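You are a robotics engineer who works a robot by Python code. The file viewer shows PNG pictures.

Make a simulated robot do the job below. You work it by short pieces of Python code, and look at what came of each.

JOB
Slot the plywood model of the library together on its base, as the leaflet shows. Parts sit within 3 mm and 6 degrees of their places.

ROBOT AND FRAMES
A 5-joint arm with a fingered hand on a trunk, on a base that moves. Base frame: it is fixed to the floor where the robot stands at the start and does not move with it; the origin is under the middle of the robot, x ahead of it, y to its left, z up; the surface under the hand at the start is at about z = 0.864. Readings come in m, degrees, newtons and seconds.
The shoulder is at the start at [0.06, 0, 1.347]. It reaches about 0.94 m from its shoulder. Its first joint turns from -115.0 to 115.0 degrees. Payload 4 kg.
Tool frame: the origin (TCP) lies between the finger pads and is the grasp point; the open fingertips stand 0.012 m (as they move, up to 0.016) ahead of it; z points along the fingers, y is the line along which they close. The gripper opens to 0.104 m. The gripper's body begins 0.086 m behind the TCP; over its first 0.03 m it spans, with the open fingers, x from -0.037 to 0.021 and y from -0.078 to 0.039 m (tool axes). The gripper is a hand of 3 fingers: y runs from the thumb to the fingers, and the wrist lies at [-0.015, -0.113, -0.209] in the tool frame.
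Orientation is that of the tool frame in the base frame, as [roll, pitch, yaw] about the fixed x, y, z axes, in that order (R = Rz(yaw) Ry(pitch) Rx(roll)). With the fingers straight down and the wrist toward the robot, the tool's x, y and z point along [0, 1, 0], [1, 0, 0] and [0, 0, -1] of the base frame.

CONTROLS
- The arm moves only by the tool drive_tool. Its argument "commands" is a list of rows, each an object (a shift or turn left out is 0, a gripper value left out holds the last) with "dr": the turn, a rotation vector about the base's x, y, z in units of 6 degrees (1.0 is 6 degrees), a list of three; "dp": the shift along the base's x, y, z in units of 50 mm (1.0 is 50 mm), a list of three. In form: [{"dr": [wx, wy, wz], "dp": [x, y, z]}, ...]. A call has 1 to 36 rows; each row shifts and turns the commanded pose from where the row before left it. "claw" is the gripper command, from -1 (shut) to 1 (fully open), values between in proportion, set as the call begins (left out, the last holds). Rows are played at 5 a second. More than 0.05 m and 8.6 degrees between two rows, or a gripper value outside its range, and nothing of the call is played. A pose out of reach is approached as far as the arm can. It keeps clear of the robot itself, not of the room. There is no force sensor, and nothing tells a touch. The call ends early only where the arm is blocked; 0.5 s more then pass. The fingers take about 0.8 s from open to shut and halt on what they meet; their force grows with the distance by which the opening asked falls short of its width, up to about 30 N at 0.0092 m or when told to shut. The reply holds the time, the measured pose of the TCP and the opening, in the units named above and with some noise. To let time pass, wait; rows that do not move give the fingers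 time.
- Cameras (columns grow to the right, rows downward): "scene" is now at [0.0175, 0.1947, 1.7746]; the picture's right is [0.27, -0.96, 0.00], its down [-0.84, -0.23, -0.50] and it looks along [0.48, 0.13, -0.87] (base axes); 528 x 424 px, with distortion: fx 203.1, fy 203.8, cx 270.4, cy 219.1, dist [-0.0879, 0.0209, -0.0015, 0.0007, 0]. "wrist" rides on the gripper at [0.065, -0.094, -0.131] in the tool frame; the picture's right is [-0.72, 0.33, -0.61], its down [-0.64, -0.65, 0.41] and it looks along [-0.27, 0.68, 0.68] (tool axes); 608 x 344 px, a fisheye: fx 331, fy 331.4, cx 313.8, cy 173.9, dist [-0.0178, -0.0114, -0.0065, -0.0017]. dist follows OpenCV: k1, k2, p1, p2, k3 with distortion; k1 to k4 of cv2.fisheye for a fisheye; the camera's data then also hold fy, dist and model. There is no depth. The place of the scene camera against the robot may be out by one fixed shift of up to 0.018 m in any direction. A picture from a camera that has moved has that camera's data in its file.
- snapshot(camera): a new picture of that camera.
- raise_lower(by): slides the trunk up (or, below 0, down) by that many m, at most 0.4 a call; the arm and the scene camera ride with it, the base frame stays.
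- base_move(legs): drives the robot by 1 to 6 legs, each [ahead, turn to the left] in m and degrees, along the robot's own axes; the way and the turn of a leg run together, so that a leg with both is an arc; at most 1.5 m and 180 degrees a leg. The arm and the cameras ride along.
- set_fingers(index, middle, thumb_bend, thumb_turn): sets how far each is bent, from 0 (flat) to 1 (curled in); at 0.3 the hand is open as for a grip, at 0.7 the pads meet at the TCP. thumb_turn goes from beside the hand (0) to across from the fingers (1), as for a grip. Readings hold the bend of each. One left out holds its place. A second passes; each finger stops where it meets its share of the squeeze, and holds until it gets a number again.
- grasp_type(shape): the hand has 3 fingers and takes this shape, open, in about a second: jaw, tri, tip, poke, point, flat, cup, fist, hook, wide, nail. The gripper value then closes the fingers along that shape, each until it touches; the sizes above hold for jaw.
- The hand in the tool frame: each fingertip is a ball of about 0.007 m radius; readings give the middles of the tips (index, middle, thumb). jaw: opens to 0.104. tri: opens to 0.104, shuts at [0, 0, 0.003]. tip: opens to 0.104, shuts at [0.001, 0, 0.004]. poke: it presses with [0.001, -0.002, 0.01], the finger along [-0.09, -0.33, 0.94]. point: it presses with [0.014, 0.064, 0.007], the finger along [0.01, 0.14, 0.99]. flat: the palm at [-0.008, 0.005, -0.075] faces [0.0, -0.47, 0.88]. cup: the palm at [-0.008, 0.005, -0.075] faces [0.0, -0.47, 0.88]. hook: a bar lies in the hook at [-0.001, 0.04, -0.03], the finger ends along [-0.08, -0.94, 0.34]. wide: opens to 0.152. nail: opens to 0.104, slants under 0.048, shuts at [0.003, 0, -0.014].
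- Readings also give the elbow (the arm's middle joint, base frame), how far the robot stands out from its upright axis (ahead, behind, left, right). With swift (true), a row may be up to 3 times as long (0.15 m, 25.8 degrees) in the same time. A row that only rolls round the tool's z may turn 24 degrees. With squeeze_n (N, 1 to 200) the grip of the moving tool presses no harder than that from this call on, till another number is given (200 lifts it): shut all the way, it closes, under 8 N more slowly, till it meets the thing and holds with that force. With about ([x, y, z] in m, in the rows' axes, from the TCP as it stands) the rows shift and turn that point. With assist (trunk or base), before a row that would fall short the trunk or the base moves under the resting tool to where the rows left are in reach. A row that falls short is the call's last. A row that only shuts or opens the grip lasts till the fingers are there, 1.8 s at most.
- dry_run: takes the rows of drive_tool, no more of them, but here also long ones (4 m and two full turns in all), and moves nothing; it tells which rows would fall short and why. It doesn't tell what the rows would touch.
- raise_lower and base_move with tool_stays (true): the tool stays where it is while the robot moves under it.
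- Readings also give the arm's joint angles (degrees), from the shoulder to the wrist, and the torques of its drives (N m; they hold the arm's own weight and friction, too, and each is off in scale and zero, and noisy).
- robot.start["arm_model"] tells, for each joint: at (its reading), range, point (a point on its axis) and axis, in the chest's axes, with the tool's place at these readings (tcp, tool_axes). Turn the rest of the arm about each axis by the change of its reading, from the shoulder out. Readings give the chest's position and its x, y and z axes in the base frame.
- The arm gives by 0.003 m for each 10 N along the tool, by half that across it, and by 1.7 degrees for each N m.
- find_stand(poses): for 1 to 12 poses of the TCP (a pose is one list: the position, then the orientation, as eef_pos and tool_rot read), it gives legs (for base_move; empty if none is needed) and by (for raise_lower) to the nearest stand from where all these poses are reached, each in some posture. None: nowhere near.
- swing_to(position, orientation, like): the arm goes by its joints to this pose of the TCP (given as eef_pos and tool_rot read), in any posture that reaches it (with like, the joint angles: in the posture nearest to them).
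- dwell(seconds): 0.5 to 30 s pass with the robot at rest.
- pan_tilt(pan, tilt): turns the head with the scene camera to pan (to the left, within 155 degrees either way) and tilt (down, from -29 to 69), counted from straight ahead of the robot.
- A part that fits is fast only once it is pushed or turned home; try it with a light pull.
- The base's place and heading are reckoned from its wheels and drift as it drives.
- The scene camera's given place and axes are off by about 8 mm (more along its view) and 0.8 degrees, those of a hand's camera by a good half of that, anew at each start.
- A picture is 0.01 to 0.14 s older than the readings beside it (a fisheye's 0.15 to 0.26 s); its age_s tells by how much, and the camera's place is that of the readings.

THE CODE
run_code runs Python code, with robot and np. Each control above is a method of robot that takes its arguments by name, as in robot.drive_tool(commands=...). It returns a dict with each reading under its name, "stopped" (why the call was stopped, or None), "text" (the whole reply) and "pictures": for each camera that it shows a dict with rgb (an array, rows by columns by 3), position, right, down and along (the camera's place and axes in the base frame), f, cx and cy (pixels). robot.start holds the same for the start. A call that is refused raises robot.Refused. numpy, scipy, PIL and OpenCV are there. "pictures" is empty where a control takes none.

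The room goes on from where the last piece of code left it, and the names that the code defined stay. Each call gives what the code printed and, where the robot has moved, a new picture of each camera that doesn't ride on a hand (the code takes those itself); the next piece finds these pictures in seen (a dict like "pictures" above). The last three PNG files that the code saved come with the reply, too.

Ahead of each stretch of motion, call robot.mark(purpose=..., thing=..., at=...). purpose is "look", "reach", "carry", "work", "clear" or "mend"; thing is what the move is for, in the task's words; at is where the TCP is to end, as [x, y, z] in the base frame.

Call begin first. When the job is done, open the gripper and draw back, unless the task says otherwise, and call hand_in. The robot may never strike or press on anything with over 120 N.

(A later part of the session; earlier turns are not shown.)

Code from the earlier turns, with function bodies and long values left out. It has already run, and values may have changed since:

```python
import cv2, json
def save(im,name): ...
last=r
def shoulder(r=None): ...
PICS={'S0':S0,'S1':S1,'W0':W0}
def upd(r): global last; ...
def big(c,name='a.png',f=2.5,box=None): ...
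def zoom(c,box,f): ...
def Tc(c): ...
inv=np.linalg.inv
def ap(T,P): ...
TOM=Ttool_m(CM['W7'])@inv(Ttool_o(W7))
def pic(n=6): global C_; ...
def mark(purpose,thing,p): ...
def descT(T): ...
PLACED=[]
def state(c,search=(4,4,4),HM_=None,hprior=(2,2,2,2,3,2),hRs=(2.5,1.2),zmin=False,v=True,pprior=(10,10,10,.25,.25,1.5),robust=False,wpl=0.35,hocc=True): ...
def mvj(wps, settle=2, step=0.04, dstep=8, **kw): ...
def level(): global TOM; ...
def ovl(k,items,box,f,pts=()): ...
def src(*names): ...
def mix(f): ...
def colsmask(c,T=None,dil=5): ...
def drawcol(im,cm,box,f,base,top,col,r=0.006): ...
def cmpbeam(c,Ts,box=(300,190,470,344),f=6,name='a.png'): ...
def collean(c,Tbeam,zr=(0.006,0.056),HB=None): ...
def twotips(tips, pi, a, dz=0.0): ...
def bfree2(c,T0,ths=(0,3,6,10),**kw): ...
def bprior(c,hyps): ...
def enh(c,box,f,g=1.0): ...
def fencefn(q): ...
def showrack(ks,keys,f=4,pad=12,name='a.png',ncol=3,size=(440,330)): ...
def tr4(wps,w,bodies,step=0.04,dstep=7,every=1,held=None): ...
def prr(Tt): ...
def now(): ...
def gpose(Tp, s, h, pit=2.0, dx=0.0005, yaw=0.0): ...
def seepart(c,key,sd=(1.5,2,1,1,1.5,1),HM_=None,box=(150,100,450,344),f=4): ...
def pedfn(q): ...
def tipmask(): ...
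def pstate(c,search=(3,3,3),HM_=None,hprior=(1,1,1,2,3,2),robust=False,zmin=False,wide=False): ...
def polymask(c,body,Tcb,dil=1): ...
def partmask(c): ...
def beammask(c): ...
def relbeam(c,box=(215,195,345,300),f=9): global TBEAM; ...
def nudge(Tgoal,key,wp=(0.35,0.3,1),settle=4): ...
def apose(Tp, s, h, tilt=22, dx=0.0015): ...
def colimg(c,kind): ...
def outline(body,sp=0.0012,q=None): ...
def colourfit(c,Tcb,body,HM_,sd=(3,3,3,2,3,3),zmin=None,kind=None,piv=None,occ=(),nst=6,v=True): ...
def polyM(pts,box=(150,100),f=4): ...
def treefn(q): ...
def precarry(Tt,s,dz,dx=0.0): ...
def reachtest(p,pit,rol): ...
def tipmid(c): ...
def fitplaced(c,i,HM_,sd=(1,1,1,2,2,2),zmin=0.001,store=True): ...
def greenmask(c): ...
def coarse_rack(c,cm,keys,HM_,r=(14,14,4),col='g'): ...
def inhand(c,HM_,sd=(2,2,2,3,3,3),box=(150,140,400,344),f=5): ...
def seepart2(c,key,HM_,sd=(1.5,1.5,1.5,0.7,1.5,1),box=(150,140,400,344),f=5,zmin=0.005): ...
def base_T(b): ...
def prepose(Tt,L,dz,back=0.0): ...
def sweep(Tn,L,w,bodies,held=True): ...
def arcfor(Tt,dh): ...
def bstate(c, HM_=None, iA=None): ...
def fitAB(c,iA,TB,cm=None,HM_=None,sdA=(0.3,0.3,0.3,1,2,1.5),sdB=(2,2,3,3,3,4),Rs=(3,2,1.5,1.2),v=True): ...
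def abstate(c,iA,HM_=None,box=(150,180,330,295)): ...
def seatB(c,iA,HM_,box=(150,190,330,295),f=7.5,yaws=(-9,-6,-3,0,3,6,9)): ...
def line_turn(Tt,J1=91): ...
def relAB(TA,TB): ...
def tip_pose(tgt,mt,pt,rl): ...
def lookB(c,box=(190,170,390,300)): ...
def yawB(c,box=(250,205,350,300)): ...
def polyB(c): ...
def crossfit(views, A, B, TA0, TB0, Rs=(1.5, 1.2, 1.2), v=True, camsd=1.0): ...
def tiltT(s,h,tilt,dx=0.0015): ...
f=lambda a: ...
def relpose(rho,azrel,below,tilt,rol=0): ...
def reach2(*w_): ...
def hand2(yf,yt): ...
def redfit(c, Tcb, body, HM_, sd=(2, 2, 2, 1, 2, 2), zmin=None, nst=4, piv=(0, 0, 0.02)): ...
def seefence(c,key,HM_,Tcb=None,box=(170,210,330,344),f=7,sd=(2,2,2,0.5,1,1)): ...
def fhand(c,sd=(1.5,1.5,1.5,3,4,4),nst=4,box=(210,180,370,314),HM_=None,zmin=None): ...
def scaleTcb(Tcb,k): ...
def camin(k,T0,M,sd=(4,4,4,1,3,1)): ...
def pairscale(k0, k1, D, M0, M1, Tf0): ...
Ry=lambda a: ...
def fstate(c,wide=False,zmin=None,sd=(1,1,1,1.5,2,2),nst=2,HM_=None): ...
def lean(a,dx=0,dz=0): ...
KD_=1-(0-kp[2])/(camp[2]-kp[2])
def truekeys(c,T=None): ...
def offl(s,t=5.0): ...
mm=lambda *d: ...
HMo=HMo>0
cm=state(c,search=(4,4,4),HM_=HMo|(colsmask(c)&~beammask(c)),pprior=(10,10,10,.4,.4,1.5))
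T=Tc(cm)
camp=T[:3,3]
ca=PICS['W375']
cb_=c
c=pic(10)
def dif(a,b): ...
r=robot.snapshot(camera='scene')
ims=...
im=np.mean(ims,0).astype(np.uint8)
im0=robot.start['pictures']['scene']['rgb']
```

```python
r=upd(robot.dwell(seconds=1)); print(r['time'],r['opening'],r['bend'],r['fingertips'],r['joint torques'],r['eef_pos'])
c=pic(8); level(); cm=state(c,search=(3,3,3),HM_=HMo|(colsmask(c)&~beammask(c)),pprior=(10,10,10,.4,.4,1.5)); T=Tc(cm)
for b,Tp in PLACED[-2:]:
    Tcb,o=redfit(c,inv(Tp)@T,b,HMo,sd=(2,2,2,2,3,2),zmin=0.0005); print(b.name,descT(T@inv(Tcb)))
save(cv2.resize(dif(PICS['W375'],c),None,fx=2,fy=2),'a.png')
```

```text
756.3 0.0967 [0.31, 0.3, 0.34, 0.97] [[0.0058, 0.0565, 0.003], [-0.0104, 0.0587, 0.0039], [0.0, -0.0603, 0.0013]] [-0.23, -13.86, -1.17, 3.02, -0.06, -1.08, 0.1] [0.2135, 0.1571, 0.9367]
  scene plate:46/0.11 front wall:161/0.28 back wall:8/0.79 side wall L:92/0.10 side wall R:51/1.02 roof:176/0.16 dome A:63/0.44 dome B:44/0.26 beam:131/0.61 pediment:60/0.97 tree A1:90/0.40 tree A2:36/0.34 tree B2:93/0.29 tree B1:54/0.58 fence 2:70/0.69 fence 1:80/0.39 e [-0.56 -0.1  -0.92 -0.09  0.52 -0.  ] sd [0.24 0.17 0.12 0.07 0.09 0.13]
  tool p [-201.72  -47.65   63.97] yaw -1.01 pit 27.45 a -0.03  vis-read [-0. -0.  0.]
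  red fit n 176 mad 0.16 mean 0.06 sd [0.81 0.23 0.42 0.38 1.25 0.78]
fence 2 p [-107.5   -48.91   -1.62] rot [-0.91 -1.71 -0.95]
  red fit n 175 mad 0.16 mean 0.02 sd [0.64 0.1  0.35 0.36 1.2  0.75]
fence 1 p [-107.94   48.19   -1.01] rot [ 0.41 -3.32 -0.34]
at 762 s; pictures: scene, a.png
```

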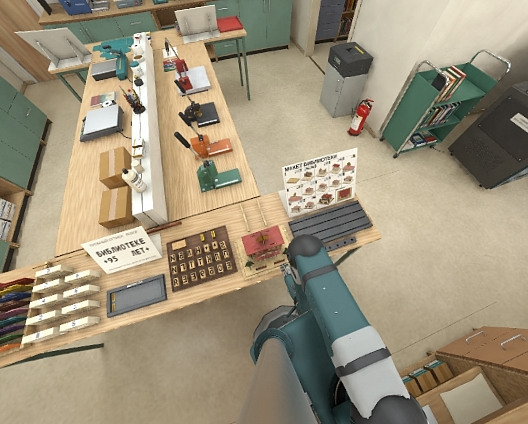

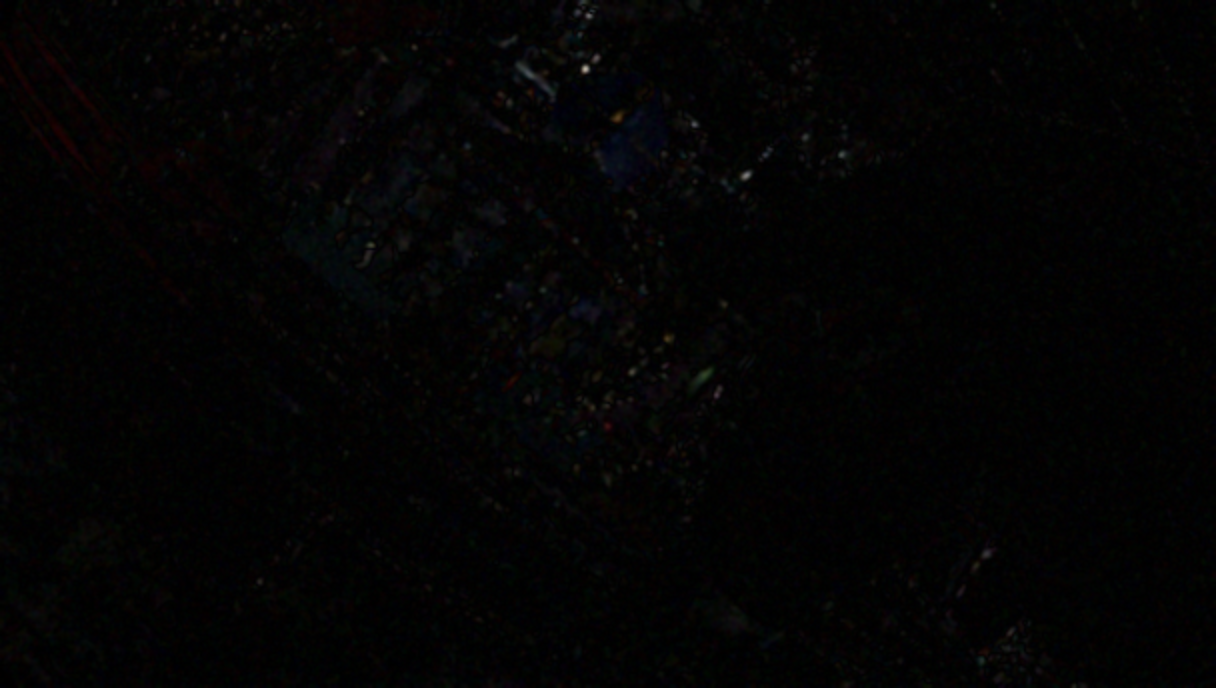

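```python
S=ap(TOM,shoulder()); p0,pt,rl=now(); rad=np.linalg.norm((p0-S)[:2]); 
wp=[(np.array([S[0]+rad*np.cos(a),S[1]+rad*np.sin(a),p0[2]+0.004]),pt,0) for a in np.radians([-5,-12,-19,-26])]
rows=tr4(wp,0.104,PLACED,step=0.049,dstep=7.5,every=2)
txt=robot.dry_run(commands=rows)['text']
if txt.startswith('every row'):
    mark('clear','library model',wp[-1][0]); c=mvj(wp,settle=3,step=0.049,dstep=7.5); big(c,'a.png',f=2)
    save(cv2.resize(robot.snapshot(camera='scene')['pictures']['scene']['rgb'][140:310,150:390],None,fx=5,fy=5,interpolation=cv2.INTER_CUBIC),'b.png')
```

```text
0 p [-203.03  -85.92   67.97] yaw -7.71 pit 27.43 a 0.17 wd 0.417 [(29.9, 'floor', 'thumb')] 
2 p [-221.26 -171.7    67.97] yaw -21.94 pit 27.38 a 0.31 wd 0.417 [(26.5, 'floor', 'thumb')] 
3 p [-238.07 -212.29   67.97] yaw -29.05 pit 27.34 a 0.37 wd 0.417 [(26.5, 'floor', 'thumb')] 
every row is in reach
W379 t 766.3   open 0.0967 J [-52.3, 96.5, 118.5, -98.9, 0.4]
at 772 s; pictures: scene, a.png, b.png
```

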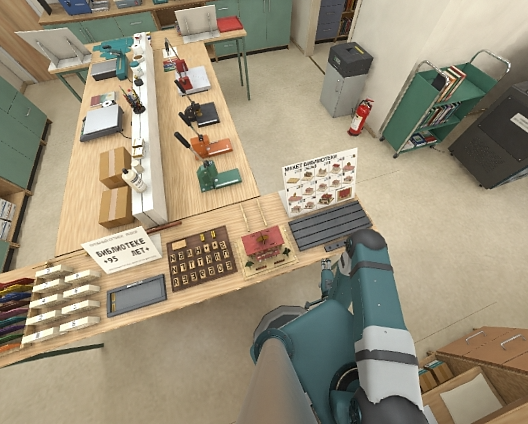

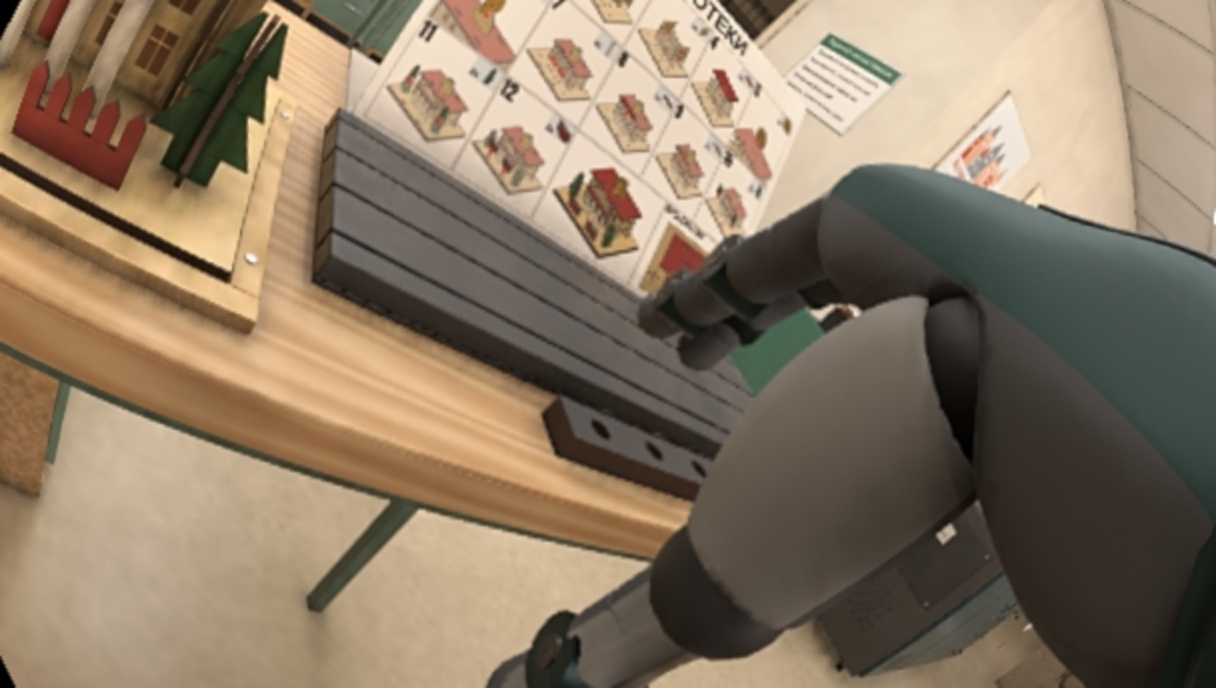

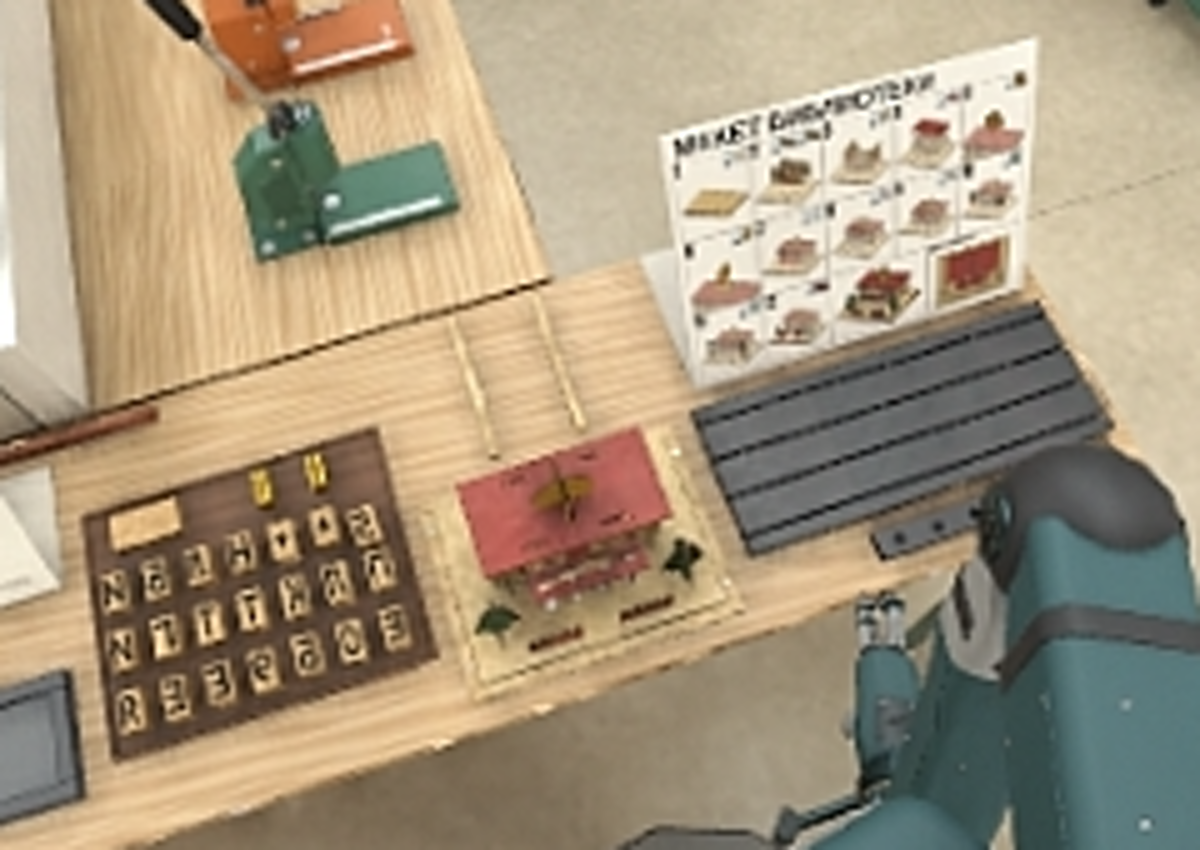

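Request:
hand_in()

```text
Handed in.
```

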